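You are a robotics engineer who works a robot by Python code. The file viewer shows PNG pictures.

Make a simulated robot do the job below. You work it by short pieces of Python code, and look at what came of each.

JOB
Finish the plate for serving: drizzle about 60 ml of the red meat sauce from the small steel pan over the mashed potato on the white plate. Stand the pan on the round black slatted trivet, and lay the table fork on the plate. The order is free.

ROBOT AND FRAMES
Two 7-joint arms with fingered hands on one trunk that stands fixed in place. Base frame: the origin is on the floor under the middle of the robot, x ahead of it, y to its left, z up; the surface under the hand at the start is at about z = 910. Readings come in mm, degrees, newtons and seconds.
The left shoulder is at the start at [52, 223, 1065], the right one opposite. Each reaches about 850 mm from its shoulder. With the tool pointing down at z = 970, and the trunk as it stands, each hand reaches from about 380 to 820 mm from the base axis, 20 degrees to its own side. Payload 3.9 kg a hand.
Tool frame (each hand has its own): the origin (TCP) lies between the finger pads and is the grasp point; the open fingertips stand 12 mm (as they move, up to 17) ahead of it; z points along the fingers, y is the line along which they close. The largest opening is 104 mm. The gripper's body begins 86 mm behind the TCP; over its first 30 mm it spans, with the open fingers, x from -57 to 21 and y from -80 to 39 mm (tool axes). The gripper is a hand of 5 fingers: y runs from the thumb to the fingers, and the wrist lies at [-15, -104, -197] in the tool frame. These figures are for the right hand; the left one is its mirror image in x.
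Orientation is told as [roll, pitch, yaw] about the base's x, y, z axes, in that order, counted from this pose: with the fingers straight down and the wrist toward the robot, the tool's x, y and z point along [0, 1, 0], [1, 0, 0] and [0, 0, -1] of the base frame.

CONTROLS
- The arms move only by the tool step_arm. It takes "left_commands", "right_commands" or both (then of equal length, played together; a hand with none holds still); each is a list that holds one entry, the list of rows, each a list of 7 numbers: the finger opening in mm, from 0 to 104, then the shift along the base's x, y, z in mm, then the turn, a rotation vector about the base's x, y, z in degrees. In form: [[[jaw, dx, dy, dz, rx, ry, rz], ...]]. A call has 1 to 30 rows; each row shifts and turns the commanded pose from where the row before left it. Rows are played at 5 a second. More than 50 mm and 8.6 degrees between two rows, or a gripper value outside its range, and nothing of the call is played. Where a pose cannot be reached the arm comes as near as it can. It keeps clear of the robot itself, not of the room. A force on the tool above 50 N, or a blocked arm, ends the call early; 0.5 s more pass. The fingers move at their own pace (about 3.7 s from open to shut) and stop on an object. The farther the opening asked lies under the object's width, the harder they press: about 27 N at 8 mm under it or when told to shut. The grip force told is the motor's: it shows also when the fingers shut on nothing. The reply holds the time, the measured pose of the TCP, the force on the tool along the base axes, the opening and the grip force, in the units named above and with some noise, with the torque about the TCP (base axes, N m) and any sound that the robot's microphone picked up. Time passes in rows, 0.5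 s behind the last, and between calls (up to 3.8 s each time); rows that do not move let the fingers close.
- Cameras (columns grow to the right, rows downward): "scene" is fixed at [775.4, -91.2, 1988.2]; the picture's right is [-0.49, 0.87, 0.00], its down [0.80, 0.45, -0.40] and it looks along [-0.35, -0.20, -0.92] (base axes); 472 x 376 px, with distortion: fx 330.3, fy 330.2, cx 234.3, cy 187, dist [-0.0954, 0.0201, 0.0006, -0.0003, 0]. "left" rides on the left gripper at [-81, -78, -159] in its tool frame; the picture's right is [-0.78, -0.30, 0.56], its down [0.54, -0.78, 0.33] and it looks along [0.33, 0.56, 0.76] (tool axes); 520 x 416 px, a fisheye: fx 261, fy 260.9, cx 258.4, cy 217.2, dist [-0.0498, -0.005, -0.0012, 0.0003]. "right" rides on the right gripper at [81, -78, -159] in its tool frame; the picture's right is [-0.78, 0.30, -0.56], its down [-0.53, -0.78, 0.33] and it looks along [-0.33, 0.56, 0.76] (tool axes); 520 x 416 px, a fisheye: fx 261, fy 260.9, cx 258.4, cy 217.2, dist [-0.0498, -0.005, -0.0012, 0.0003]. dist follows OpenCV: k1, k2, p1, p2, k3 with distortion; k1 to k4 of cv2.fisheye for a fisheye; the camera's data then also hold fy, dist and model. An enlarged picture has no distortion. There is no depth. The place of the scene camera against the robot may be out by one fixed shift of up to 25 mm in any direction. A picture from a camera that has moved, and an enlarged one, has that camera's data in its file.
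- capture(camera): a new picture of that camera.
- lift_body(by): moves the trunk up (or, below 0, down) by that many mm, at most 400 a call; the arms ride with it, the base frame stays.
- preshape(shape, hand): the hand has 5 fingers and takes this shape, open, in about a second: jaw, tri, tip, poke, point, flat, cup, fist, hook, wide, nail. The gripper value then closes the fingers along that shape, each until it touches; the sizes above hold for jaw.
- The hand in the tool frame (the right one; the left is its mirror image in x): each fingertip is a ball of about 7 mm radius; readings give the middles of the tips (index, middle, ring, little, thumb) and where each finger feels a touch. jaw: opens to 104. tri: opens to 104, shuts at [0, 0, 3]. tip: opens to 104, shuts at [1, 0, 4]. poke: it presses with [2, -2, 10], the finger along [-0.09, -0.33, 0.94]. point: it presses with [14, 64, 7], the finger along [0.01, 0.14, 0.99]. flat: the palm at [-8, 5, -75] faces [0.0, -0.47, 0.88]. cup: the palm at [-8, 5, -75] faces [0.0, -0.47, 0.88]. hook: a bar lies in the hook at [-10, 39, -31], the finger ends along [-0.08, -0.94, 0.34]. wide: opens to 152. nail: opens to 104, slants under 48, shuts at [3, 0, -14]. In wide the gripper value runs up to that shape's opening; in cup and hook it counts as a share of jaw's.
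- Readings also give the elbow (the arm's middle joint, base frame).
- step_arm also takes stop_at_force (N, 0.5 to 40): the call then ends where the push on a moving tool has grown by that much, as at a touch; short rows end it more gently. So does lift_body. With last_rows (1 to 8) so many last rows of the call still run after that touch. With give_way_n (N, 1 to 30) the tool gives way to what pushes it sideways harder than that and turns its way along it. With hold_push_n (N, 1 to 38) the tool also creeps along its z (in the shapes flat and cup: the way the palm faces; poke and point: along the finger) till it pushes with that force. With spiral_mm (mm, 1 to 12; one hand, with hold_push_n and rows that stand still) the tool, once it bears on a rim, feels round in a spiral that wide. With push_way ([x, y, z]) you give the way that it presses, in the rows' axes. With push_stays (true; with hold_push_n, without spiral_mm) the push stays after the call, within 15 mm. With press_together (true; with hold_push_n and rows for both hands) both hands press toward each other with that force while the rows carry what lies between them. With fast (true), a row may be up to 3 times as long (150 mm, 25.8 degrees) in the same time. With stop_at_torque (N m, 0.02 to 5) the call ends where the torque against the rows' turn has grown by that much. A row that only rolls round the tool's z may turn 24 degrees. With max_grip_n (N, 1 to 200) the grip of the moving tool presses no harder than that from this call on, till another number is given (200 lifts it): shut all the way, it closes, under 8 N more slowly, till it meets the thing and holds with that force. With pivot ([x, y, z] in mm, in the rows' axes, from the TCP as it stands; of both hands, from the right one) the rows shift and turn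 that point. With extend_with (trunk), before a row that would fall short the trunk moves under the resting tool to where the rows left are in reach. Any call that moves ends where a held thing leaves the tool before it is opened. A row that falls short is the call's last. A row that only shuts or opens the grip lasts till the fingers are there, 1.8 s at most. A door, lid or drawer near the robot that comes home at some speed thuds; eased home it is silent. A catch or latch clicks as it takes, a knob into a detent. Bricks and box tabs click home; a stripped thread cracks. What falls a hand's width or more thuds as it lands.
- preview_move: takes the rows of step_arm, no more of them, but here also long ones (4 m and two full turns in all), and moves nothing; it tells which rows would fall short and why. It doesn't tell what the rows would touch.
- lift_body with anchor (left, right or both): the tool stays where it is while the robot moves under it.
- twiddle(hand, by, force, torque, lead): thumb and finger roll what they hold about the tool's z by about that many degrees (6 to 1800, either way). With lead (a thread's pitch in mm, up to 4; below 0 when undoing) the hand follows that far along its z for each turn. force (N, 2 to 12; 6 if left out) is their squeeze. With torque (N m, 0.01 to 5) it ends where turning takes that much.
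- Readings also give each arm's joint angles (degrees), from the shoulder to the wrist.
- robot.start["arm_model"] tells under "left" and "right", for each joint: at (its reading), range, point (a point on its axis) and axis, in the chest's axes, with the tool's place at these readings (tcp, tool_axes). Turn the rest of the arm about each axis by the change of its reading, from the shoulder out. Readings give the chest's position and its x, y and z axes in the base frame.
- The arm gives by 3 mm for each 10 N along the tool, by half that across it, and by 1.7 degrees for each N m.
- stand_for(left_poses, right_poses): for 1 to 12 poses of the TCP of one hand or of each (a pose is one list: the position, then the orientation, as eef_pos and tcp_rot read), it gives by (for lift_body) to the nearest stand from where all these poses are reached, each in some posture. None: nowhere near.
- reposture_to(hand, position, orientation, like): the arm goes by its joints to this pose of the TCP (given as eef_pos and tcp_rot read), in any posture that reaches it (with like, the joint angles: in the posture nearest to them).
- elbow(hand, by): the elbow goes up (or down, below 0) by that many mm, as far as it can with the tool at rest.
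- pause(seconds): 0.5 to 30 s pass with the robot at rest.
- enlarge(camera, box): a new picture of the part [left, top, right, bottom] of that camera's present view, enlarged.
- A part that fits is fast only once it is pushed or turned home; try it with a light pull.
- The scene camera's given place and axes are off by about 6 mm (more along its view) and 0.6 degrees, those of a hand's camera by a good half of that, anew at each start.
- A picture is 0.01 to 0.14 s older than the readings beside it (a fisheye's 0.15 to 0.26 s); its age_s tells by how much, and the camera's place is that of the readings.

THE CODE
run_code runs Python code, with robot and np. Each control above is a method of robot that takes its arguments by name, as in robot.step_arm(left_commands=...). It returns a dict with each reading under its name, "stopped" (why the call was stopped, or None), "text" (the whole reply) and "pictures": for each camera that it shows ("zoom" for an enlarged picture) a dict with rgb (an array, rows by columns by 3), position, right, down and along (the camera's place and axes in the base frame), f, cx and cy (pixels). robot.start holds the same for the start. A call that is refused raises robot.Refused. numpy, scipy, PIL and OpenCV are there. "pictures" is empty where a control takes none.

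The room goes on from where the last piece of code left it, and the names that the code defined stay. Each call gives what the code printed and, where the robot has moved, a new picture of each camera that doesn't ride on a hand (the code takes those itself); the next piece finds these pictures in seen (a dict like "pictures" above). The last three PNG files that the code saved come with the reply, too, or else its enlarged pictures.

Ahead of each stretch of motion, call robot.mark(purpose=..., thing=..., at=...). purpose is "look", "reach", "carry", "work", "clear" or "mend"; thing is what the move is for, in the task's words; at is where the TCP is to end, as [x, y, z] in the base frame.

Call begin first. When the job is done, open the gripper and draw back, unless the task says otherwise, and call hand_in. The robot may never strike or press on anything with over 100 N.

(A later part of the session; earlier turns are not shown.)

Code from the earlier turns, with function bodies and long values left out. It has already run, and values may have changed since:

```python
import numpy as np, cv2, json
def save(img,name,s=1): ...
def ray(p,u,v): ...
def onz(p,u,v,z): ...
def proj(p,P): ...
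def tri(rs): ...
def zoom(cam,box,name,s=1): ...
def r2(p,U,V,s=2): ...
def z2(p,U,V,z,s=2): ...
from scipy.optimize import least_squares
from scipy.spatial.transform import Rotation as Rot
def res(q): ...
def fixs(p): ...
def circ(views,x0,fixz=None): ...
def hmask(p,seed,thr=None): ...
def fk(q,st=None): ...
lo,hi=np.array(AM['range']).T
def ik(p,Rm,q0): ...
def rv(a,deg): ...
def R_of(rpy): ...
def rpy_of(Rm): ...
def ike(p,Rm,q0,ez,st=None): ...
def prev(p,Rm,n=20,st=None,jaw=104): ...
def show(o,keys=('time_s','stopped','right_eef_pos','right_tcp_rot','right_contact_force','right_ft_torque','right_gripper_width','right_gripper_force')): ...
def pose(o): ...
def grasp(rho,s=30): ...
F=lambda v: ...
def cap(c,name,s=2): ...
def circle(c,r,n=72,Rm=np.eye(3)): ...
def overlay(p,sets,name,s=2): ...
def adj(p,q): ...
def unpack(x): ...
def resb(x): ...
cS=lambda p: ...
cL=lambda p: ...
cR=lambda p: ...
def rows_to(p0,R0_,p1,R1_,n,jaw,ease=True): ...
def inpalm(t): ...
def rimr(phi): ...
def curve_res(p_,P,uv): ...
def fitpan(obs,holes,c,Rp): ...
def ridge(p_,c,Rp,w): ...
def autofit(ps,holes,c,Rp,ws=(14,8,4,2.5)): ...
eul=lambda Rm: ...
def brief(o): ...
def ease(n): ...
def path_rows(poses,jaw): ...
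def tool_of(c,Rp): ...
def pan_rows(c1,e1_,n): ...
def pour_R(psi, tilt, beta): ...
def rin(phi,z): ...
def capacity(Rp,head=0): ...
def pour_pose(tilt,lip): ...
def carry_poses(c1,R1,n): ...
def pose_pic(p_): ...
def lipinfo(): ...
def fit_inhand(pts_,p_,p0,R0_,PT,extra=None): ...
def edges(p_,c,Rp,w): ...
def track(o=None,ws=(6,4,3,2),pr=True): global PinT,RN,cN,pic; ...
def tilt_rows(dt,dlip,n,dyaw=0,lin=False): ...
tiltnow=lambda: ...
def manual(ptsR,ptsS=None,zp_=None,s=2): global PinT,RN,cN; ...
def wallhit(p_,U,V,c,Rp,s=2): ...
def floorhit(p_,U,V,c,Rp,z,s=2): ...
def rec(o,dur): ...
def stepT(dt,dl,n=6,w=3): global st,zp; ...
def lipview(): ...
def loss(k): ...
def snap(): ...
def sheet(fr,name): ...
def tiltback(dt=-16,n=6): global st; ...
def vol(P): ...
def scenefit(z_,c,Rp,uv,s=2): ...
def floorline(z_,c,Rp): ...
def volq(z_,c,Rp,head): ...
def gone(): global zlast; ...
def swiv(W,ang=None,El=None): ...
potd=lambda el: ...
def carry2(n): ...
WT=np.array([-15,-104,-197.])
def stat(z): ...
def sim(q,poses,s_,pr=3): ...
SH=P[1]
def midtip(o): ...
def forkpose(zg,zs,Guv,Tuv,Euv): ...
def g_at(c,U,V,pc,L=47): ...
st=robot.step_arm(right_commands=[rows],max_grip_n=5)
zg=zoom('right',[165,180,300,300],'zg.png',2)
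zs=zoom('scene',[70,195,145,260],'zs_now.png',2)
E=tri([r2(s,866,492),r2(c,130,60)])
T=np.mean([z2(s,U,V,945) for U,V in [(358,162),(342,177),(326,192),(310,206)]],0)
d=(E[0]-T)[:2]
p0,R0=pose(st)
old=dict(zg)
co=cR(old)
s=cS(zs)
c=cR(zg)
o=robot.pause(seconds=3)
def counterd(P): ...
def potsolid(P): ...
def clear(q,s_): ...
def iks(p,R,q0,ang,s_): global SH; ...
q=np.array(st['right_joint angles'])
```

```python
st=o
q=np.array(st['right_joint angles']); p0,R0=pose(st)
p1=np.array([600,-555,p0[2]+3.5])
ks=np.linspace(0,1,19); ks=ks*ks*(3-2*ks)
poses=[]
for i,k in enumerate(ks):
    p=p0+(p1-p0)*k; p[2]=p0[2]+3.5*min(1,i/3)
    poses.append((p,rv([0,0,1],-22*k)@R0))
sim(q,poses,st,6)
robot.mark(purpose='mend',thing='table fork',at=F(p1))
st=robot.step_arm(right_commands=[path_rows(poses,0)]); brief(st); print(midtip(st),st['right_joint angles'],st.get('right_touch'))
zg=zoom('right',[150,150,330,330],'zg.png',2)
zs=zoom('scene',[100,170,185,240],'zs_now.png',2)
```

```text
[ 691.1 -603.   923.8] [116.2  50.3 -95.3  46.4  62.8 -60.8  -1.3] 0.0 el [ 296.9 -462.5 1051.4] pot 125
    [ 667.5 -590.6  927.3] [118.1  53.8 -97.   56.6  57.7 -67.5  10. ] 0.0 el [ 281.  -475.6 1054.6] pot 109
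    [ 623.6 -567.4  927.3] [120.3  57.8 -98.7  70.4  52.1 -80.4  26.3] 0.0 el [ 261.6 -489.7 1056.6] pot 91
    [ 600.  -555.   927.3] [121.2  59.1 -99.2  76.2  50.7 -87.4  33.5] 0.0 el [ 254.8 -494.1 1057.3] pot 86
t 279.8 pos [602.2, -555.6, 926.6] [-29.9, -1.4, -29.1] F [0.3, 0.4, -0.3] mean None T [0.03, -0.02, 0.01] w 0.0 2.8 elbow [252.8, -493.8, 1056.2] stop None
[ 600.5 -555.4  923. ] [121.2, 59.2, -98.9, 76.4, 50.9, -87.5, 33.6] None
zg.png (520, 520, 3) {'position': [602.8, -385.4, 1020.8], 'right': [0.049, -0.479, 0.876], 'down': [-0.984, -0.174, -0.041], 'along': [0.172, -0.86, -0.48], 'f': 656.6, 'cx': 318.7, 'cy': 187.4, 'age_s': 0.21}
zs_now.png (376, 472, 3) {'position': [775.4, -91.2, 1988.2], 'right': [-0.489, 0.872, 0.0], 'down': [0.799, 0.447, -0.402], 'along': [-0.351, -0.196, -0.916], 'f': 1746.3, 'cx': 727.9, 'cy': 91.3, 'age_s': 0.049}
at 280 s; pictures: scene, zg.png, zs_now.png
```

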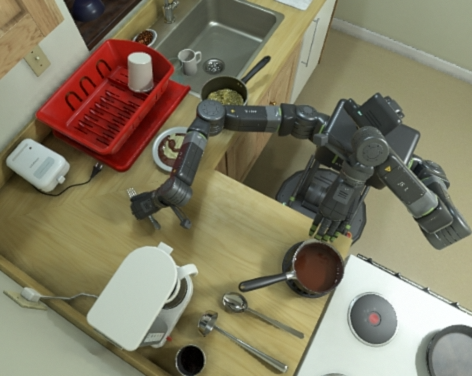

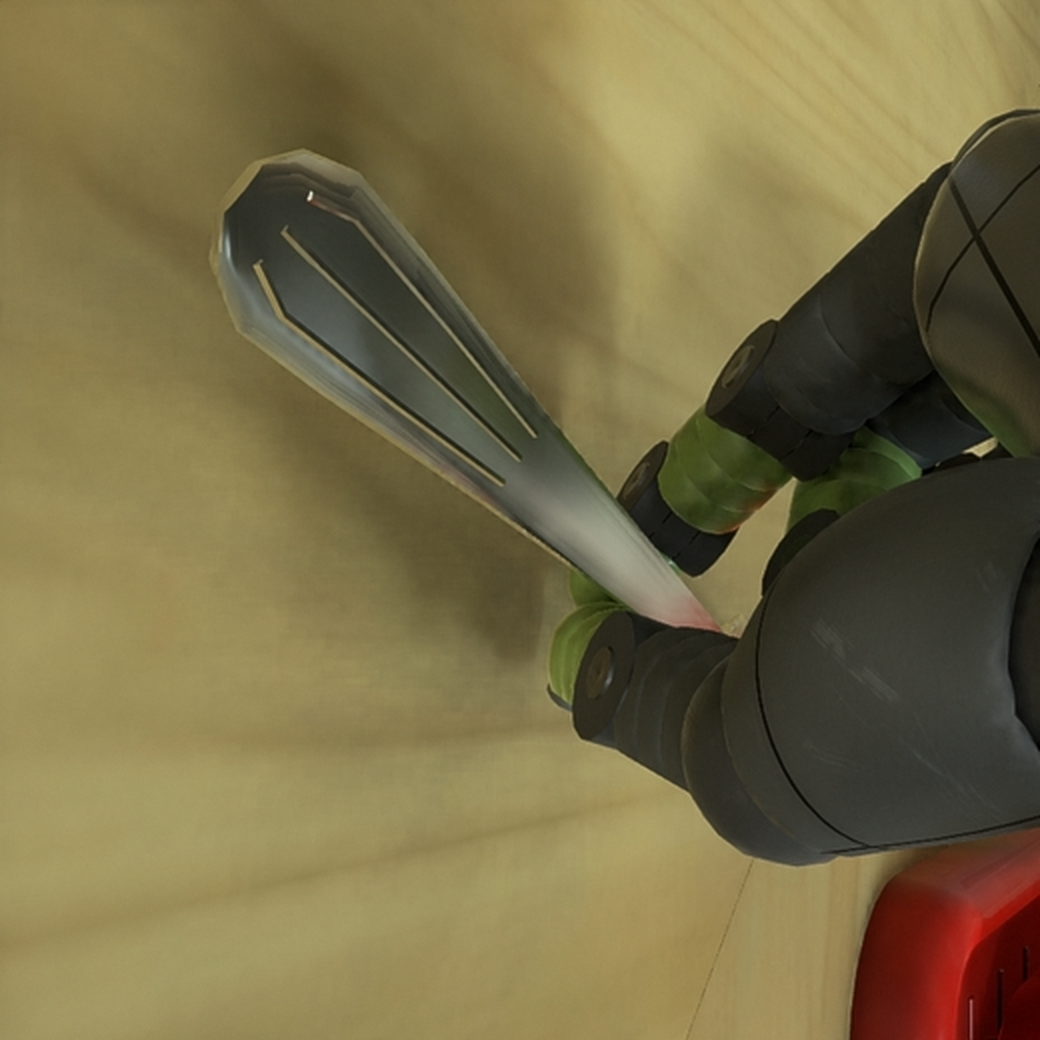

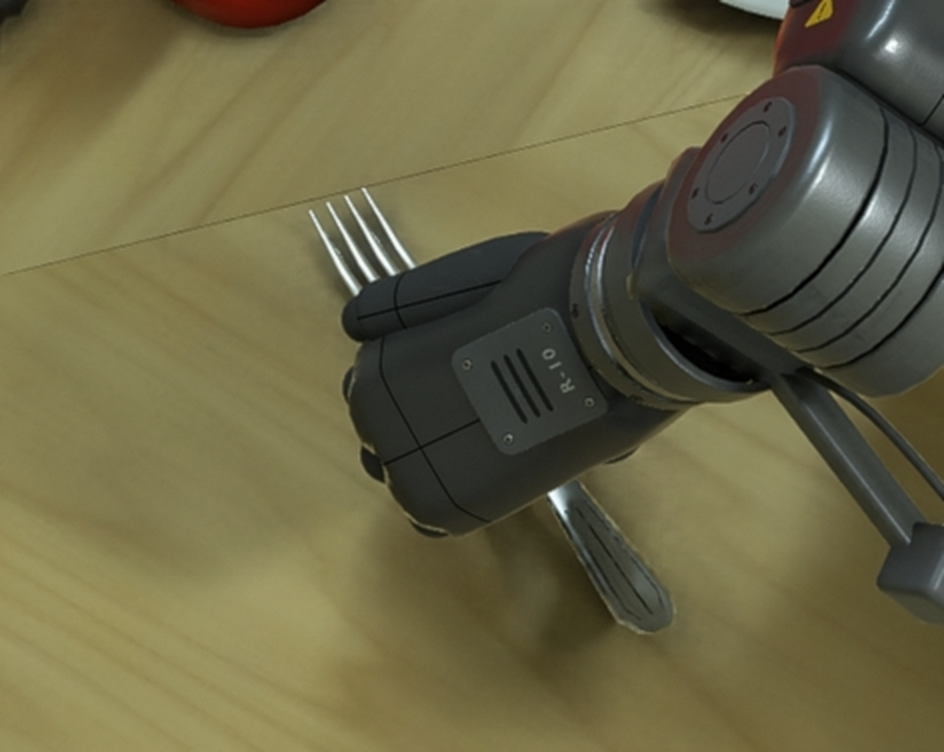

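```python
q=np.array(st['right_joint angles']); p0,R0=pose(st)
def lift_path(p1,R1,n=10):
    rvv=Rot.from_matrix(R1@R0.T).as_rotvec(); out=[]
    for t in np.linspace(0,1,n+1):
        k=t*t*(3-2*t); k2=np.clip((t-0.2)/0.8,0,1); k2=k2*k2*(3-2*k2)
        p=p0+(p1-p0)*np.array([k2,k2,k]); out.append((p,Rot.from_rotvec(rvv*k2).as_matrix()@R0))
    return out
for p1,rp in [((605,-560,1040),(0,0,-27)),((620,-565,1040),(-10,0,-27)),((615,-562,1030),(0,0,-27)),((630,-570,1020),(0,0,-27))]:
    print(p1,rp)
    poses=lift_path(np.array(p1,float),R_of(rp)); q1=sim(q,poses,st,3)
    P=fk(q1,st)[2]; W=P[5]
    for cz in (1012,1060,1110,1165):
        SH=fk(q1,stat(cz))[2][1]
        print('      cz',cz,int(np.linalg.norm(W-SH)),[(a,int(counterd(swiv(W,a))),int(potsolid(swiv(W,a)))) for a in (0,-20,-40,-60,-90)])
```

```text
(605, -560, 1040) (0, 0, -27)
    [ 602.2 -555.6  926.6] [120.9  58.9 -98.9  75.5  51.  -86.9  33.4] 0.0 el [ 256.1 -493.3 1057.4] pot 87
    [ 602.3 -555.8  951.1] [123.1  58.3 -97.7  73.7  52.4 -88.2  30.9] 0.0 el [ 256.4 -491.4 1065.7] pot 93
    [ 603.6 -557.8 1000.1] [127.1  59.2 -91.5  66.5  62.  -86.8  25.6] 0.0 el [ 247.2 -494.1 1078.4] pot 96
    [ 604.9 -559.8 1036.8] [129.4  59.1 -85.9  57.7  71.1 -85.6  21.4] 0.0 el [ 243.6 -493.9 1086.8] pot 101
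    [ 605. -560. 1040.] [129.5  59.1 -85.4  56.8  71.9 -85.6  21. ] 0.0 el [ 243.6 -493.7 1087.6] pot 101
      cz 1012 573 [(0, 215, 130), (-20, 174, 100), (-40, 138, 96), (-60, 111, 121), (-90, 95, 179)]
      cz 1060 570 [(0, 239, 151), (-20, 195, 114), (-40, 157, 97), (-60, 128, 112), (-90, 114, 168)]
      cz 1110 570 [(0, 264, 174), (-20, 219, 133), (-40, 179, 107), (-60, 150, 110), (-90, 140, 160)]
      cz 1165 572 [(0, 291, 201), (-20, 246, 158), (-40, 206, 126), (-60, 177, 119), (-90, 168, 159)]
(620, -565, 1040) (-10, 0, -27)
    [ 602.2 -555.6  926.6] [120.9  58.9 -98.9  75.5  51.  -86.9  33.4] 0.0 el [ 256.1 -493.3 1057.4] pot 87
    [ 603.  -556.   951.1] [123.1  58.1 -97.9  73.5  52.2 -88.2  30.8] 0.0 el [ 257.6 -490.5 1065.9] pot 94
    [ 611.1 -560.3 1000.1] [127.   56.4 -93.2  64.4  59.1 -87.2  24.1] 0.0 el [ 259.5 -484.9 1082.5] pot 108
    [ 619.2 -564.6 1036.8] [129.5  53.7 -89.1  53.3  65.3 -86.2  18. ] 0.0 el [ 266.4 -475.  1097.1] pot 125
    [ 620. -565. 1040.] [129.7  53.3 -88.7  52.1  65.9 -86.1  17.4] 0.0 el [ 267.4 -473.8 1098.6] pot 127
      cz 1012 583 [(0, 215, 144), (-20, 177, 124), (-40, 144, 126), (-60, 119, 149), (-90, 105, 200)]
      cz 1060 582 [(0, 238, 161), (-20, 199, 133), (-40, 164, 125), (-60, 139, 141), (-90, 124, 190)]
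      cz 1110 582 [(0, 263, 182), (-20, 223, 149), (-40, 188, 133), (-60, 162, 140), (-90, 149, 183)]
      cz 1165 585 [(0, 291, 207), (-20, 251, 172), (-40, 216, 150), (-60, 191, 149), (-90, 181, 184)]
(615, -562, 1030) (0, 0, -27)
    [ 602.2 -555.6  926.6] [120.9  58.9 -98.9  75.5  51.  -86.9  33.4] 0.0 el [ 256.1 -493.3 1057.4] pot 87
    [ 602.8 -555.9  948.9] [122.9  58.4 -97.8  73.7  52.4 -88.   31.1] 0.0 el [ 256.6 -491.4 1064.9] pot 92
    [ 608.6 -558.8  993.6] [126.3  58.8 -91.7  65.6  62.  -85.7  25.6] 0.0 el [ 250.2 -492.7 1076.6] pot 96
    [ 614.5 -561.7 1027.1] [128.   58.2 -86.1  55.8  71.2 -83.9  20.9] 0.0 el [ 249.7 -490.8 1084.6] pot 103
    [ 615. -562. 1030.] [128.1  58.1 -85.6  54.8  72.1 -83.7  20.4] 0.0 el [ 249.9 -490.4 1085.4] pot 104
      cz 1012 577 [(0, 210, 128), (-20, 170, 102), (-40, 135, 101), (-60, 109, 125), (-90, 93, 181)]
      cz 1060 576 [(0, 234, 148), (-20, 192, 114), (-40, 155, 101), (-60, 128, 117), (-90, 114, 170)]
      cz 1110 577 [(0, 258, 171), (-20, 216, 133), (-40, 179, 111), (-60, 151, 115), (-90, 141, 162)]
      cz 1165 580 [(0, 286, 197), (-20, 244, 158), (-40, 207, 130), (-60, 180, 126), (-90, 172, 163)]
(630, -570, 1020) (0, 0, -27)
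    [ 602.2 -555.6  926.6] [120.9  58.9 -98.9  75.5  51.  -86.9  33.4] 0.0 el [ 256.1 -493.3 1057.4] pot 87
    [ 603.4 -556.2  946.8] [122.7  58.4 -97.9  73.6  52.4 -87.7  31.2] 0.0 el [ 256.8 -491.4 1064.2] pot 92
    [ 616.1 -562.8  987.1] [125.3  57.9 -91.8  63.4  62.  -84.1  25. ] 0.0 el [ 255.4 -489.7 1075.3] pot 99
    [ 628.8 -569.4 1017.4] [126.4  55.8 -86.1  50.5  71.5 -81.3  18.5] 0.0 el [ 261.8 -482.8 1084.1] pot 111
    [ 630. -570. 1020.] [126.5  55.5 -85.5  49.1  72.3 -81.1  17.8] 0.0 el [ 262.8 -481.8 1085.1] pot 113
      cz 1012 589 [(0, 204, 131), (-20, 168, 111), (-40, 137, 112), (-60, 114, 134), (-90, 100, 182)]
      cz 1060 589 [(0, 228, 149), (-20, 191, 122), (-40, 159, 113), (-60, 135, 127), (-90, 123, 172)]
      cz 1110 591 [(0, 253, 171), (-20, 216, 140), (-40, 184, 124), (-60, 160, 129), (-90, 151, 167)]
      cz 1165 596 [(0, 280, 197), (-20, 245, 166), (-40, 215, 145), (-60, 192, 143), (-90, 186, 172)]
at 280 s; pictures: none, as the robot has not moved
```

```python
p1=np.array([618,-563,1030.]); poses=lift_path(p1,R_of((0,0,-27)),10)
robot.mark(purpose='mend',thing='table fork',at=F(p1))
rows=path_rows(poses,28)
for r_ in rows[3:]: r_[0]=70.0
rows=[[28.0,0,0,0,0,0,0]]+rows
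st=robot.step_arm(right_commands=[rows]); brief(st); print(st['right_joint angles'])
if st['stopped'] is None and st['right_elbow'][2]>1070:
    st=robot.lift_body(by=160,anchor='right'); print(st['text'])
zs=zoom('scene',[100,170,185,240],'zs_now.png',2)
pr=cap('right','r_now.png',2)
```

```text
t 283.0 pos [615.9, -563.4, 1030.9] [0.0, 0.0, -27.0] F [-0.7, -0.2, -0.3] mean None T [-0.01, -0.02, -0.04] w 68.2 0.1 elbow [248.3, -487.0, 1089.2] stop None
[127.1, 57.5, -84.1, 54.1, 71.1, -84.0, 20.1]
time_s: 286.2
left_eef_pos: [435.2, -40.6, 1326.4]
left_tcp_rot: [0.4, -0.2, 0.0]
left_contact_force: [-0.2, 0.4, 0.0]
left_ft_torque: [-0.03, 0.03, -0.03]
left_gripper_width: 103.8
left_gripper_force: 0.1
left_shape: jaw
left_fingertips: [[-6.0, 58.8, 2.9], [10.9, 58.9, 4.3], [27.8, 59.3, 0.6], [43.2, 57.4, -19.5], [0.7, -58.4, 2.0]]
left_joint angles: [121.7, 2.8, -61.0, 74.9, 73.7, -115.3, 66.4]
left_elbow: [299.5, 221.4, 1350.1]
right_eef_pos: [617.0, -563.4, 1029.1]
right_tcp_rot: [-0.1, 0.0, -26.9]
right_contact_force: [-0.8, -0.5, -0.1]
right_ft_torque: [-0.05, 0.0, 0.01]
right_gripper_width: 68.2
right_gripper_force: 0.1
right_shape: tip
right_fingertips: [[0.1, 42.6, 3.5], [-8.6, -2.7, -47.4], [-25.2, -6.7, -56.6], [-37.1, -8.4, -62.1], [-0.5, -42.7, 2.7]]
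right_joint angles: [99.5, 56.4, -93.1, 52.3, 75.6, -61.1, 26.1]
right_elbow: [217.5, -484.9, 1202.1]
trunk travel left (down, up): [-295.0, 97.0]
chest position: [-16.7, -2.7, 1179.9]
chest axes: [[0.9993, 0.0001, -0.0372], [0.0, 1.0, 0.0023], [0.0372, -0.0023, 0.9993]]
zs_now.png (376, 472, 3) {'position': [775.4, -91.2, 1988.2], 'right': [-0.489, 0.872, 0.0], 'down': [0.799, 0.447, -0.402], 'along': [-0.351, -0.196, -0.916], 'f': 1746.3, 'cx': 727.9, 'cy': 91.3, 'age_s': 0.088}
at 286 s; pictures: scene, zs_now.png, r_now.png
```

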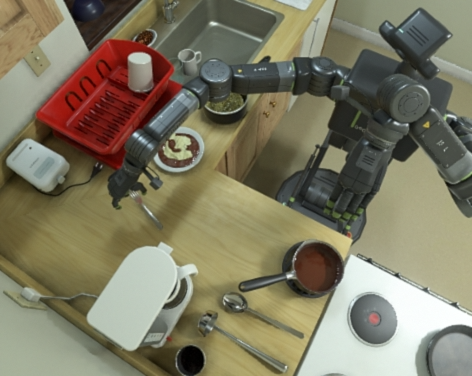

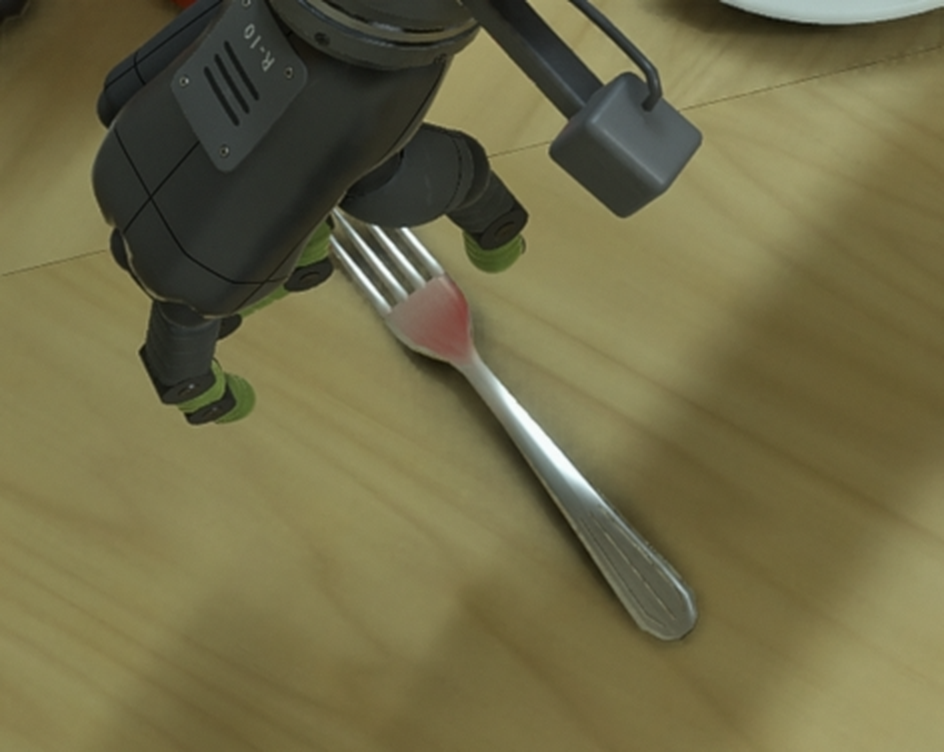

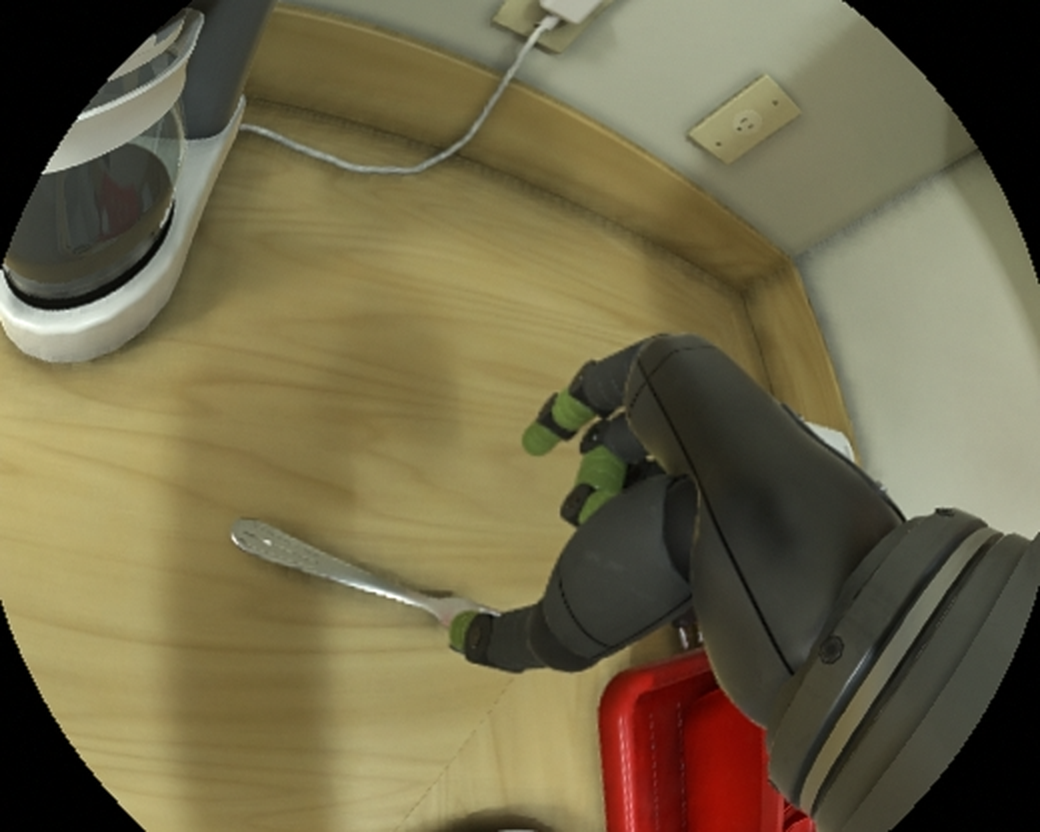

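```python
zs=zoom('scene',[120,185,180,235],'zs_now.png',2)
zg=zoom('right',[105,215,255,365],'zg.png',2)
zpl=zoom('scene',[145,118,215,180],'zpl.png',2)
q=np.array(st['right_joint angles']); p0,R0=pose(st)
way=[p0,np.array([600,-553,927.]),np.array([600,-553,965.]),np.array([412,-590,965.]),np.array([412,-590,945.]),np.array([440,-560,1060.])]
poses=[(a+(b-a)*k,R0) for a,b in zip(way[:-1],way[1:]) for k in np.linspace(0,1,11)[1:]]
sim(q,poses,st,3)
```

```text
zs_now.png (376, 472, 3) {'position': [775.4, -91.2, 1988.2], 'right': [-0.489, 0.872, 0.0], 'down': [0.799, 0.447, -0.402], 'along': [-0.351, -0.196, -0.916], 'f': 2453.9, 'cx': 868.2, 'cy': 14.8, 'age_s': 0.088}
zg.png (520, 520, 3) {'position': [582.4, -454.2, 1189.3], 'right': [-0.088, -0.825, 0.559], 'down': [-0.935, -0.125, -0.331], 'along': [0.343, -0.552, -0.76], 'f': 645.8, 'cx': 528.4, 'cy': 8.2, 'age_s': 0.216}
zpl.png (376, 472, 3) {'position': [775.4, -91.2, 1988.2], 'right': [-0.489, 0.872, 0.0], 'down': [0.799, 0.447, -0.402], 'along': [-0.351, -0.196, -0.916], 'f': 1976.8, 'cx': 563.9, 'cy': 418.0, 'age_s': 0.088}
    [ 615.3 -562.4 1018.9] [ 98.1  57.3 -93.3  53.6  75.6 -59.6  27. ] 0.0 el [ 215.6 -488.4 1198. ] pot 198
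    [ 610.2 -559.2  988.3] [ 95.2  58.9 -94.2  56.8  74.5 -56.4  30.1] 0.0 el [ 209.  -493.7 1187.3] pot 186
    [ 605.1 -556.1  957.6] [ 92.1  59.9 -95.2  59.1  73.3 -53.1  33.1] 0.0 el [ 204.1 -497.1 1177.2] pot 175
    [ 600. -553.  927.] [ 89.1  60.5 -96.2  60.7  72.  -49.7  36. ] 0.0 el [ 200.9 -498.9 1167.3] pot 165
    [ 600.  -553.   938.4] [ 90.3  60.8 -95.9  61.1  72.1 -51.1  35.5] 0.0 el [ 199.9 -499.7 1171.3] pot 169
    [ 600.  -553.   949.8] [ 91.5  61.  -95.6  61.4  72.3 -52.5  35. ] 0.0 el [ 199.  -500.4 1175.1] pot 173
    [ 600.  -553.   961.2] [ 92.7  61.1 -95.3  61.6  72.5 -53.9  34.5] 0.0 el [ 198.4 -500.8 1178.9] pot 177
    [ 562.4 -560.4  965. ] [ 93.7  68.7 -95.5  71.7  70.4 -55.2  37.2] 0.0 el [ 160.2 -521.6 1180.9] pot 181
    [ 506.  -571.5  965. ] [ 94.3  79.2 -95.7  83.8  68.4 -56.   39. ] 0.0 el [ 103.7 -541.6 1180. ] pot 193
    [ 449.6 -582.6  965. ] [ 94.6  89.2 -95.5  93.4  67.8 -56.3  38.4] 0.0 el [  47.2 -550.8 1178.1] pot 178
    [ 412. -590.  963.] [ 94.6  95.8 -95.5  98.7  67.9 -55.8  37. ] 0.0 el [   9.6 -551.4 1176.4] pot 174
    [ 412. -590.  957.] [ 94.1  95.7 -96.2  98.6  67.5 -54.7  37.5] 0.0 el [  10.  -551.4 1176.3] pot 174
    [ 412. -590.  951.] [ 93.6  95.6 -96.8  98.5  67.1 -53.7  38. ] 0.0 el [  10.5 -551.5 1176.2] pot 174
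    [ 412. -590.  945.] [ 93.1  95.5 -97.5  98.4  66.7 -52.7  38.5] 0.0 el [  11.1 -551.5 1176.1] pot 174
    [ 420.4 -581.   979.5] [ 95.9  94.4 -93.9  99.1  68.1 -59.1  37.6] 0.0 el [  17.6 -551.7 1177.2] pot 175
    [ 428.8 -572.  1014. ] [ 98.7  92.6 -90.6  99.   69.2 -65.4  36.9] 0.0 el [  28.  -551.7 1179.3] pot 177
    [ 437.2 -563.  1048.5] [101.6  90.1 -87.5  98.1  70.2 -71.5  36.3] 0.0 el [  41.8 -551.1 1183. ] pot 182
    [ 440. -560. 1060.] [102.6  89.1 -86.6  97.6  70.5 -73.5  36.2] 0.0 el [  47.1 -550.8 1184.6] pot 184
at 286 s; pictures: zs_now.png, zg.png, zpl.png
```

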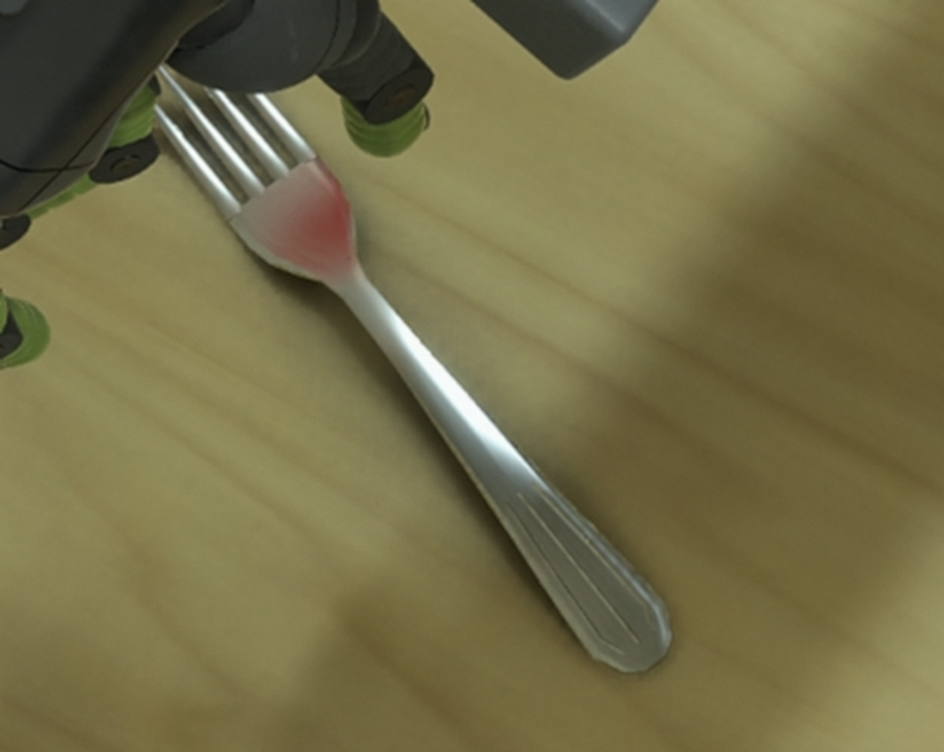

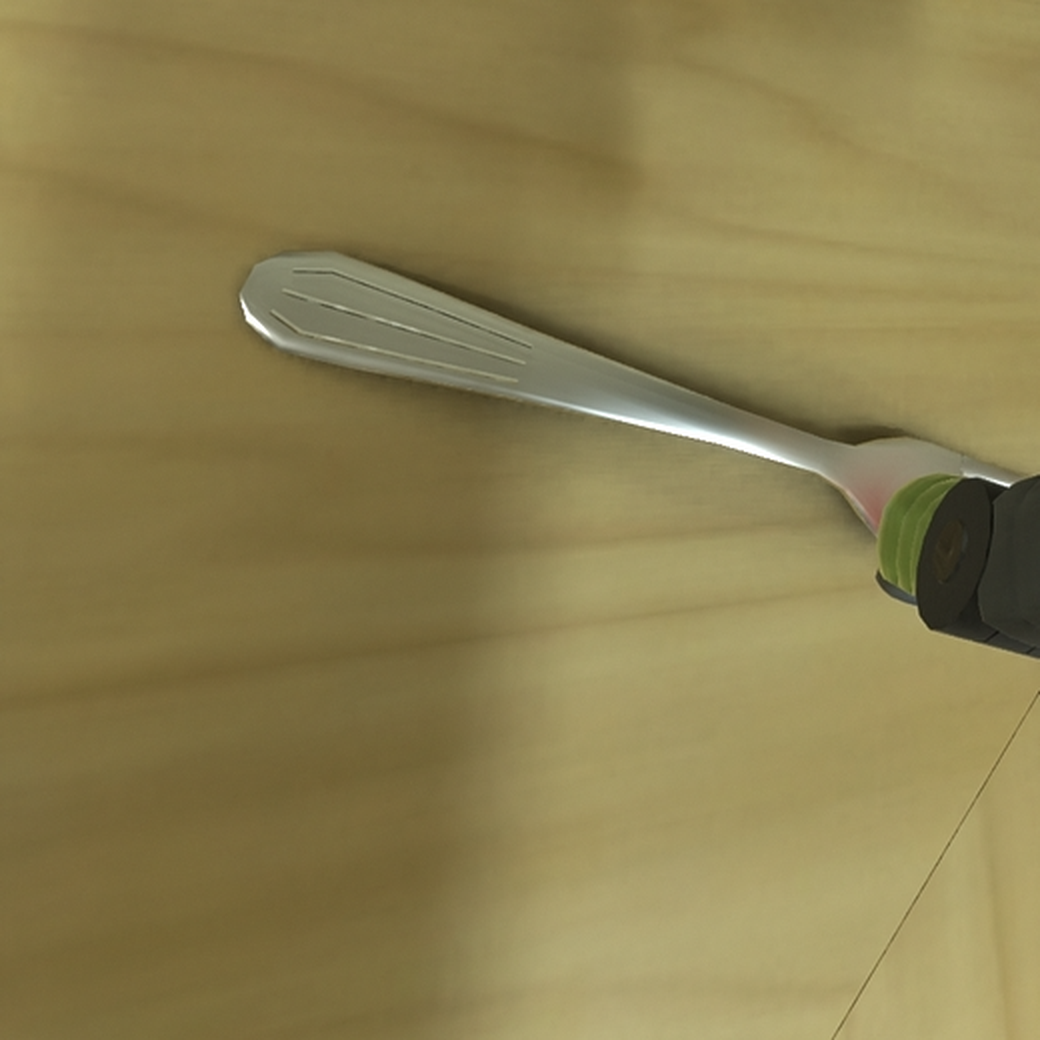

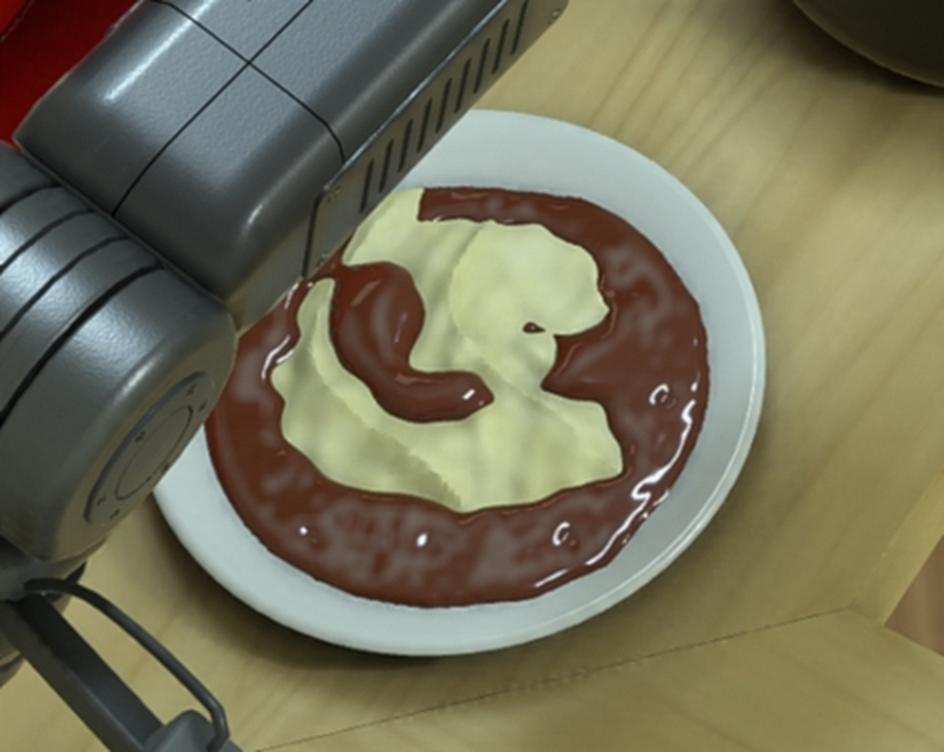

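```python
s=cS(zs); c=cR(zg)
for nm,a,b,z in [('groove start',(637,641),(283,290),915.5),('G',(519,494),(524,363),919.3),('neck',(345,281),(826,457),924),('end',(655,665),(244,281),914)]:
    print(nm,tri([r2(s,*a),r2(c,*b)]),z2(s,*a,z),z2(c,*b,z))
Gs=z2(c,283,290,915.5); G=z2(c,524,363,919.3); Nk=z2(c,826,457,924); En=z2(c,244,281,914)
d=(Gs-Nk)[:2]; yawf=np.degrees(np.arctan2(-d[0],d[1])); print(yawf,np.linalg.norm((En-G)[:2]),np.linalg.norm((En-Nk)[:2]))
d=(z2(s,637,641,915.5)-z2(s,345,281,924))[:2]; print(np.degrees(np.arctan2(-d[0],d[1])))
sp=cS(zpl)
for nm,uv,z in [('mash',(272,378),925),('mash',(285,435),925),('mash',(340,485),925),('mash',(470,511),925),('mash',(620,472),925),('mash',(600,402),925),('sauce',(430,606),925),('sauce',(240,515),925),('sauce',(620,548),925),('sauce',(708,380),925),('rim',(430,655),932),('rim',(200,565),932),('rim',(660,572),932),('rim',(766,370),932),('rim',(640,152),932)]:
    P=z2(sp,*uv,z); dd=P[:2]-[353,-583.6]; print(nm,P,round(np.linalg.norm(dd),1),round(np.degrees(np.arctan2(dd[1],dd[0]))))
```

```text
groove start (array([ 627.8, -473.7,  914.2]), [1.1495578913971107, 1.149557891396905]) [ 628.7 -474.2  915.5] [ 626.7 -472.8  915.5]
G (array([ 613.1, -515.5,  916.8]), [0.9313780848770901, 0.9313780848772357]) [ 614.  -515.4  919.3] [ 612.3 -514.2  919.3]
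neck (array([ 591.2, -578.9,  917.6]), [1.419601053388539, 1.4196010533884993]) [ 592.3 -577.5  924. ] [ 590.9 -574.4  924. ]
end (array([ 629.9, -467.7,  912. ]), [1.3616892635170859, 1.3616892635169093]) [ 631.1 -468.   914. ] [ 628.6 -466.7  914. ]
-19.419727296306483 50.2108213443295 114.15425130137095
-19.42475884354256
mash [ 378.  -633.3  925. ] 55.6 -63
mash [ 392.5 -618.6  925. ] 52.8 -42
mash [ 398.7 -594.4  925. ] 47.0 -13
mash [ 387.1 -555.5  925. ] 44.2 40
mash [ 353.9 -523.4  925. ] 60.2 89
mash [ 336.5 -541.6  925. ] 45.1 111
sauce [ 419.6 -548.3  925. ] 75.4 28
sauce [ 421.8 -614.9  925. ] 75.6 -24
sauce [ 375.7 -509.6  925. ] 77.5 73
sauce [ 314. -517.  925.] 77.2 120
rim [ 435.4 -536.4  932. ] 95.0 30
rim [ 443.8 -612.3  932. ] 95.2 -18
rim [ 379.5 -492.2  932. ] 95.1 74
rim [ 305.6 -500.8  932. ] 95.4 120
rim [ 258.2 -575.6  932. ] 95.1 175
at 286 s; pictures: none, as the robot has not moved
```

```python
yawf=-19.4; u=np.array([np.sin(np.radians(yawf)),-np.cos(np.radians(yawf)),0])
En=np.array([629.3,-467.1,914]); Pm=En+99*u; Pm[2]=922.7; print(Pm)
robot.mark(purpose='reach',thing='table fork',at=F(Pm+[0,0,3.5]))
st=robot.preshape(shape='tri',hand='right'); print(st['right_fingertips'],st['right_gripper_width'])
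p0,R0=pose(st); Rg=R_of((0,0,yawf))
rows=rows_to(p0,R0,Pm+[0,0,20],Rg,14,24)
st=robot.step_arm(right_commands=[rows],max_grip_n=200); brief(st); print(st['right_fingertips'])
zg=zoom('right',[150,190,300,340],'zg.png',2)
zs=zoom('scene',[120,175,185,235],'zs_now.png',2)
```

```text
[ 596.4 -560.5  922.7]
[[7.6, 58.3, 2.8], [-9.8, 53.8, 3.5], [-25.2, -6.7, -56.6], [-37.1, -8.4, -62.1], [0.0, -58.9, 1.2]] 94.8
t 290.2 pos [596.0, -560.9, 942.4] [-0.3, 0.0, -19.7] F [-0.2, -1.3, -0.3] mean None T [-0.02, 0.01, 0.01] w 23.5 0.1 elbow [192.1, -503.4, 1169.7] stop None
[[7.9, 19.4, 3.4], [-10.3, 19.7, 3.6], [-25.7, -7.5, -54.8], [-37.9, -8.9, -61.9], [-0.2, -20.3, 3.0]]
zg.png (520, 520, 3) {'position': [549.1, -455.1, 1101.3], 'right': [0.018, -0.828, 0.56], 'down': [-0.912, -0.243, -0.33], 'along': [0.41, -0.505, -0.76], 'f': 773.2, 'cx': 382.5, 'cy': 86.8, 'age_s': 0.203}
zs_now.png (376, 472, 3) {'position': [775.4, -91.2, 1988.2], 'right': [-0.489, 0.872, 0.0], 'down': [0.799, 0.447, -0.402], 'along': [-0.351, -0.196, -0.916], 'f': 2044.9, 'cx': 747.4, 'cy': 75.1, 'age_s': 0.075}
at 290 s; pictures: scene, zg.png, zs_now.png
```

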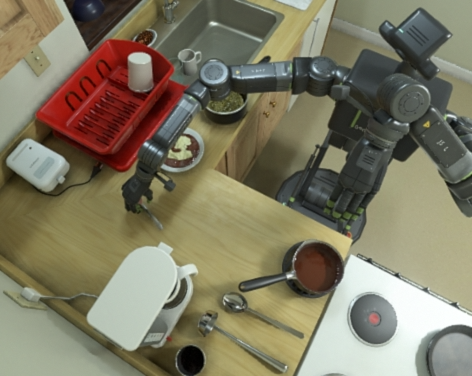

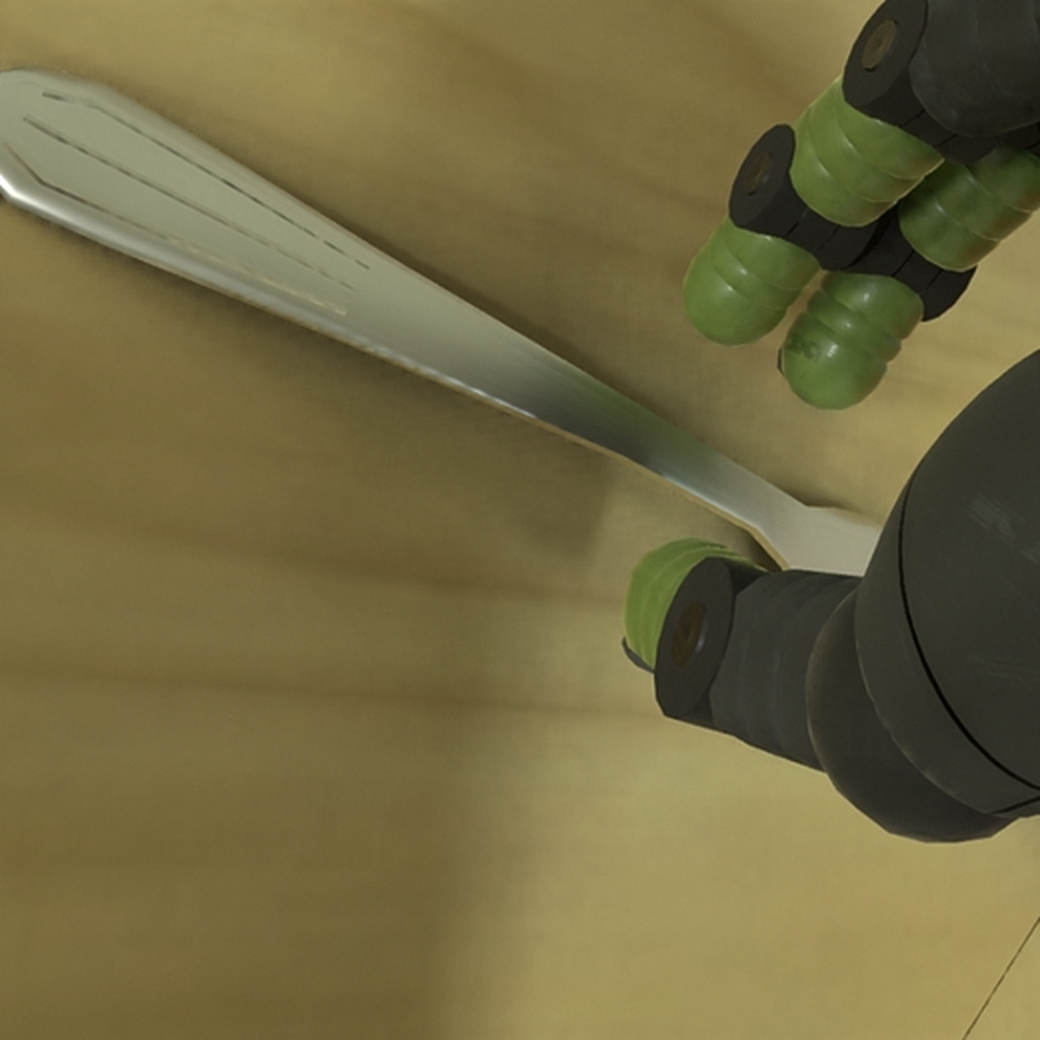

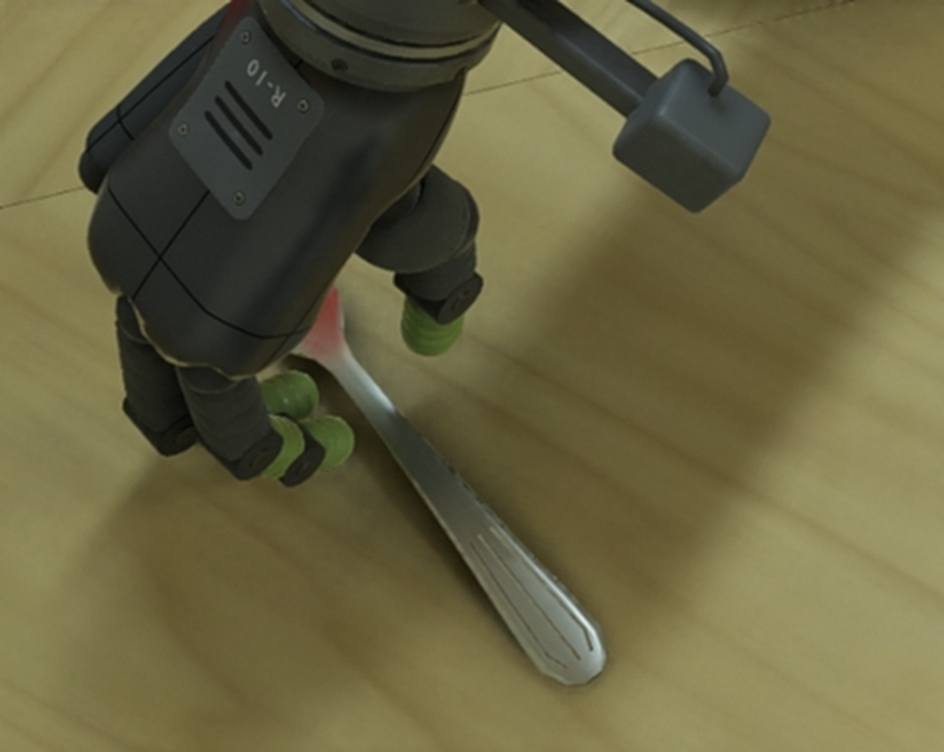

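```python
s=cS(zs); c=cR(zg); p0,R0=pose(st)
for nm,a,b in [('index',(328,442),(732,296)),('middle',(292,397),(829,360)),('neck',(337,360),(780,519)),('G',(482,535),(358,289)),('gs',(578,659),(25,119))]:
    print(nm,tri([r2(s,*a),r2(c,*b)]))
for t in (0,1,4):
    P=p0+R0@np.array(st['right_fingertips'][t]); print(P,proj(s,P)*2+.5,proj(c,P)*2+.5)
zA=zoom('scene',[128,192,158,220],'zA.png',2)
zB=zoom('right',[205,215,292,302],'zB.png',2)
```

```text
index (array([ 615.2, -557.9,  938.8]), [0.6613885460140486, 0.6613885460141624])
middle (array([ 609.6, -574.1,  938.2]), [0.7522680471896426, 0.7522680471897991])
neck (array([ 591.6, -578.4,  920.2]), [0.4508910401780702, 0.4508910401780835])
G (array([ 613.1, -514.9,  918.7]), [0.7086378059414068, 0.7086378059412932])
gs (array([ 627.8, -474.2,  913. ]), [1.1821784588944446, 1.1821784588944115])
[ 616.9 -560.   939. ] [[319.5 445.2]] [[750.7 288.3]]
[ 611.1 -577.3  938.9] [[280.2 397.7]] [[855.1 354.6]]
[ 576.8 -554.3  939.4] [[424.1 332. ]] [[705.3 594.4]]
zA.png (376, 472, 3) {'position': [775.4, -91.2, 1988.2], 'right': [-0.489, 0.872, 0.0], 'down': [0.799, 0.447, -0.402], 'along': [-0.351, -0.196, -0.916], 'f': 4379.3, 'cx': 1456.3, 'cy': -66.1, 'age_s': 0.075}
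zB.png (520, 520, 3) {'position': [549.1, -455.1, 1101.3], 'right': [0.018, -0.828, 0.56], 'down': [-0.912, -0.243, -0.33], 'along': [0.41, -0.505, -0.76], 'f': 1470.9, 'cx': 319.9, 'cy': 12.3, 'age_s': 0.203}
at 290 s; pictures: zA.png, zB.png
```

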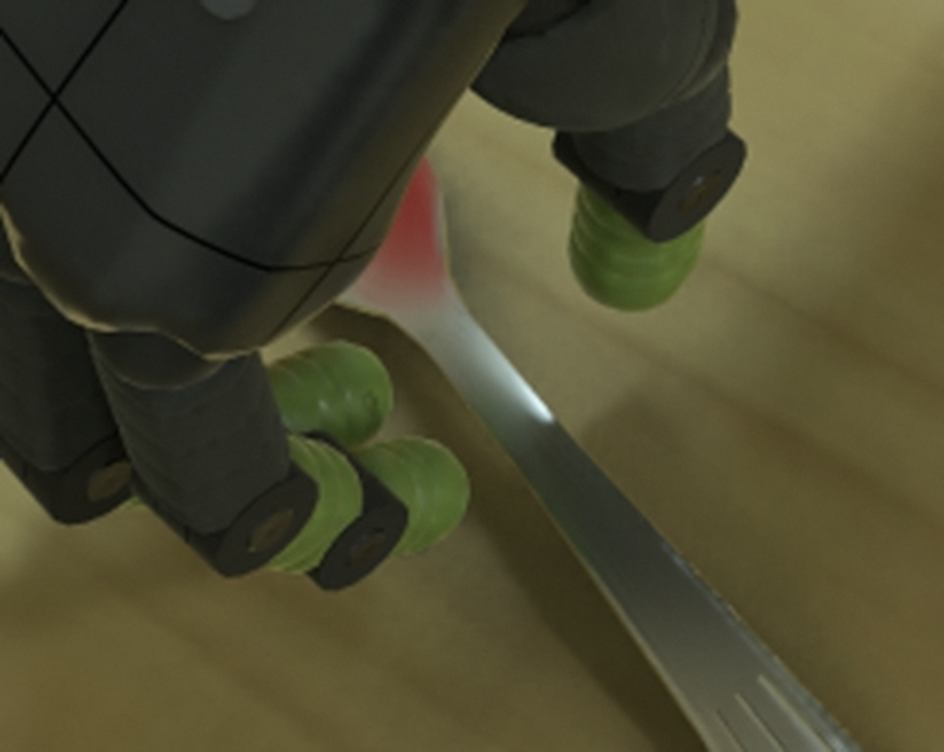

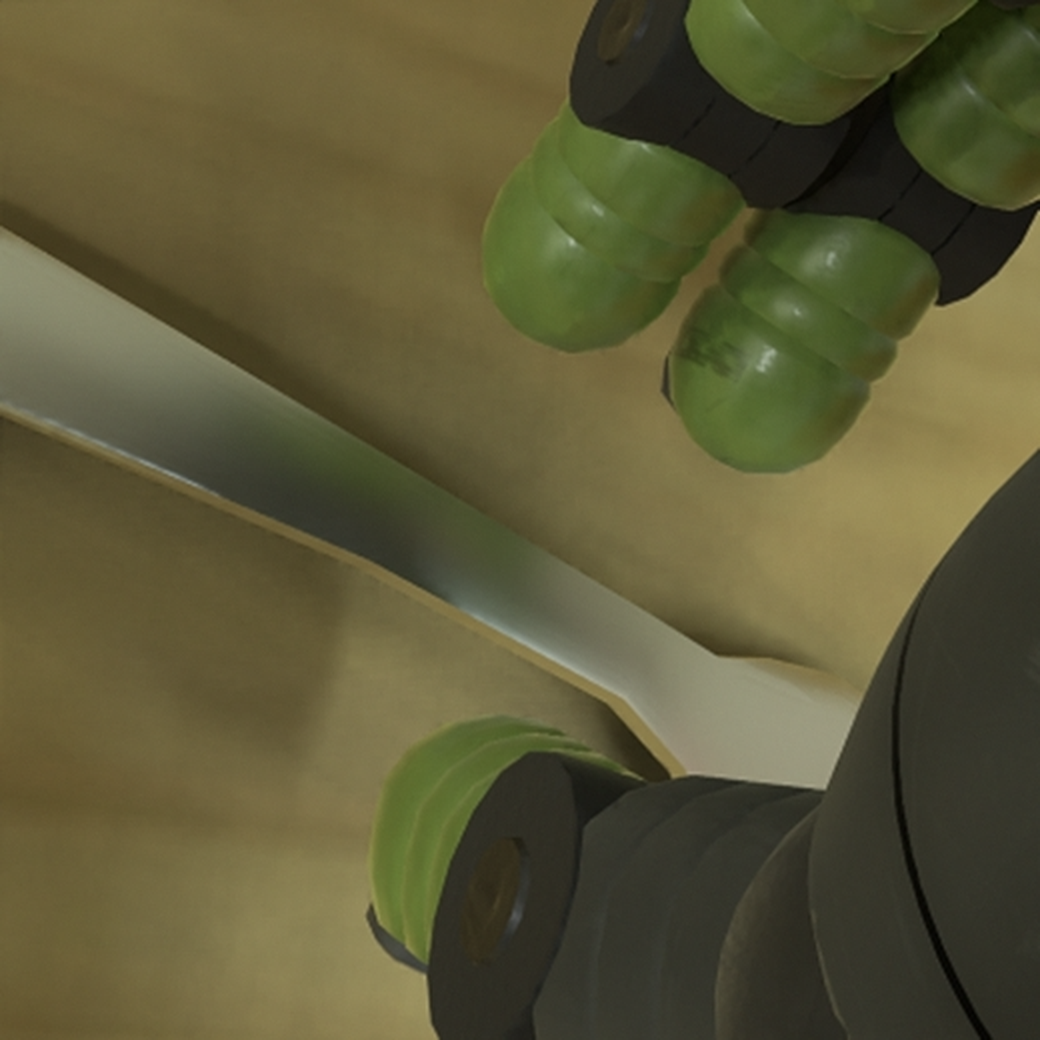

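```python
sA=cS(zA); cB=cR(zB)
I=tri([r2(sA,410,496),r2(cB,580,254)]); Mi=tri([r2(sA,336,397),r2(cB,769,373)]); Nk=tri([r2(sA,437,321),r2(cB,670,674)])
print(I,Mi,Nk)
Th=z2(sA,636,244,939); print('thumb',Th)
A=z2(sA,437,321,921); B=z2(sA,736,695,918.7); print(A,B)
uu=(A-B); uu[2]=0; uu/=np.linalg.norm(uu); nn=np.array([-uu[1],uu[0],0]); print(np.degrees(np.arctan2(uu[0],-uu[1])))
for U,V in [(10,318),(150,391),(250,442),(350,492),(425,534),(500,576),(620,644),(670,674)]:
    o_,d_=r2(cB,U,V); t=((A-o_)@nn)/(d_@nn); P=o_+t*d_; print(round((P-B)@uu+50.5,1),P)
for nm,P in (('index',I[0]),('middle',Mi[0]),('thumb',Th)): print(nm,'s',round((P-B)@uu+50.5,1),'n',round((P-B)@nn,1),'z',P[2].round(1))
```

```text
(array([ 615.7, -558.3,  938.4]), [0.5200101791236081, 0.5200101791236689]) (array([ 609.8, -573.8,  939.3]), [0.520641360270701, 0.5206413602709039]) (array([ 591.9, -577.2,  921.7]), [0.10704147508758453, 0.10704147508773787])
thumb [ 574.3 -553.6  939. ]
[ 591.8 -577.6  921. ] [ 613.9 -516.1  918.7]
-19.832506224344712
60.5 [ 610.5 -525.6  916.5]
71.3 [ 606.9 -535.7  917.9]
79.1 [ 604.2 -543.1  919.1]
87.0 [ 601.6 -550.4  920.4]
93.4 [ 599.4 -556.4  920.8]
99.8 [ 597.2 -562.5  921.2]
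110.6 [ 593.6 -572.6  921.7]
115.3 [ 592.  -577.1  921.7]
index s 89.6 n 16.0 z 938.4
middle s 106.2 n 15.6 z 939.3
thumb s 99.2 n -24.6 z 939.0
at 290 s; pictures: none, as the robot has not moved
```

```python
def tips(o):
    p,R=pose(o); return np.array([p+R@np.array(o['right_fingertips'][t]) for t in (0,1,4)])
def touches(o):
    p,R=pose(o); T=o.get('right_touch')
    return None if not T else [None if t is None else (p+R@np.array(t)).round(1).tolist() for t in T]
p0,R0=pose(st); c_t=np.array([-0.7,-0.4,3.3])
R1=R_of((-3,0,-19.7)); m1=p0+R0@c_t+3.6*nn+np.array([0,0,-17.3]); tgt=m1-R1@c_t
print(m1,tgt)
rows=rows_to(p0,R0,tgt,R1,8,17)+[[17.0,0,0,0,0,0,0]]
st=robot.step_arm(right_commands=[rows],stop_at_force=4); brief(st); print(tips(st),touches(st))
zA=zoom('scene',[128,192,158,220],'zA.png',2)
zB=zoom('right',[205,215,292,302],'zB.png',2)
```

```text
[ 598.8 -562.7  921.8] [ 599.4 -562.   925.1]
t 292.2 pos [599.3, -561.0, 925.9] [-2.8, -0.2, -19.4] F [0.1, 0.1, -0.1] mean None T [0.01, -0.01, -0.03] w 17.0 0.1 elbow [202.4, -498.3, 1165.9] stop None
[[ 616.6 -559.2  922.4]
 [ 611.4 -574.9  922.8]
 [ 584.  -555.3  922.9]] None
zA.png (376, 472, 3) {'position': [775.4, -91.2, 1988.2], 'right': [-0.489, 0.872, 0.0], 'down': [0.799, 0.447, -0.402], 'along': [-0.351, -0.196, -0.916], 'f': 4379.3, 'cx': 1456.3, 'cy': -66.1, 'age_s': 0.082}
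zB.png (520, 520, 3) {'position': [555.4, -450.2, 1079.4], 'right': [0.029, -0.804, 0.594], 'down': [-0.916, -0.26, -0.308], 'along': [0.401, -0.535, -0.744], 'f': 1470.9, 'cx': 319.9, 'cy': 12.3, 'age_s': 0.21}
at 292 s; pictures: scene, zA.png, zB.png
```

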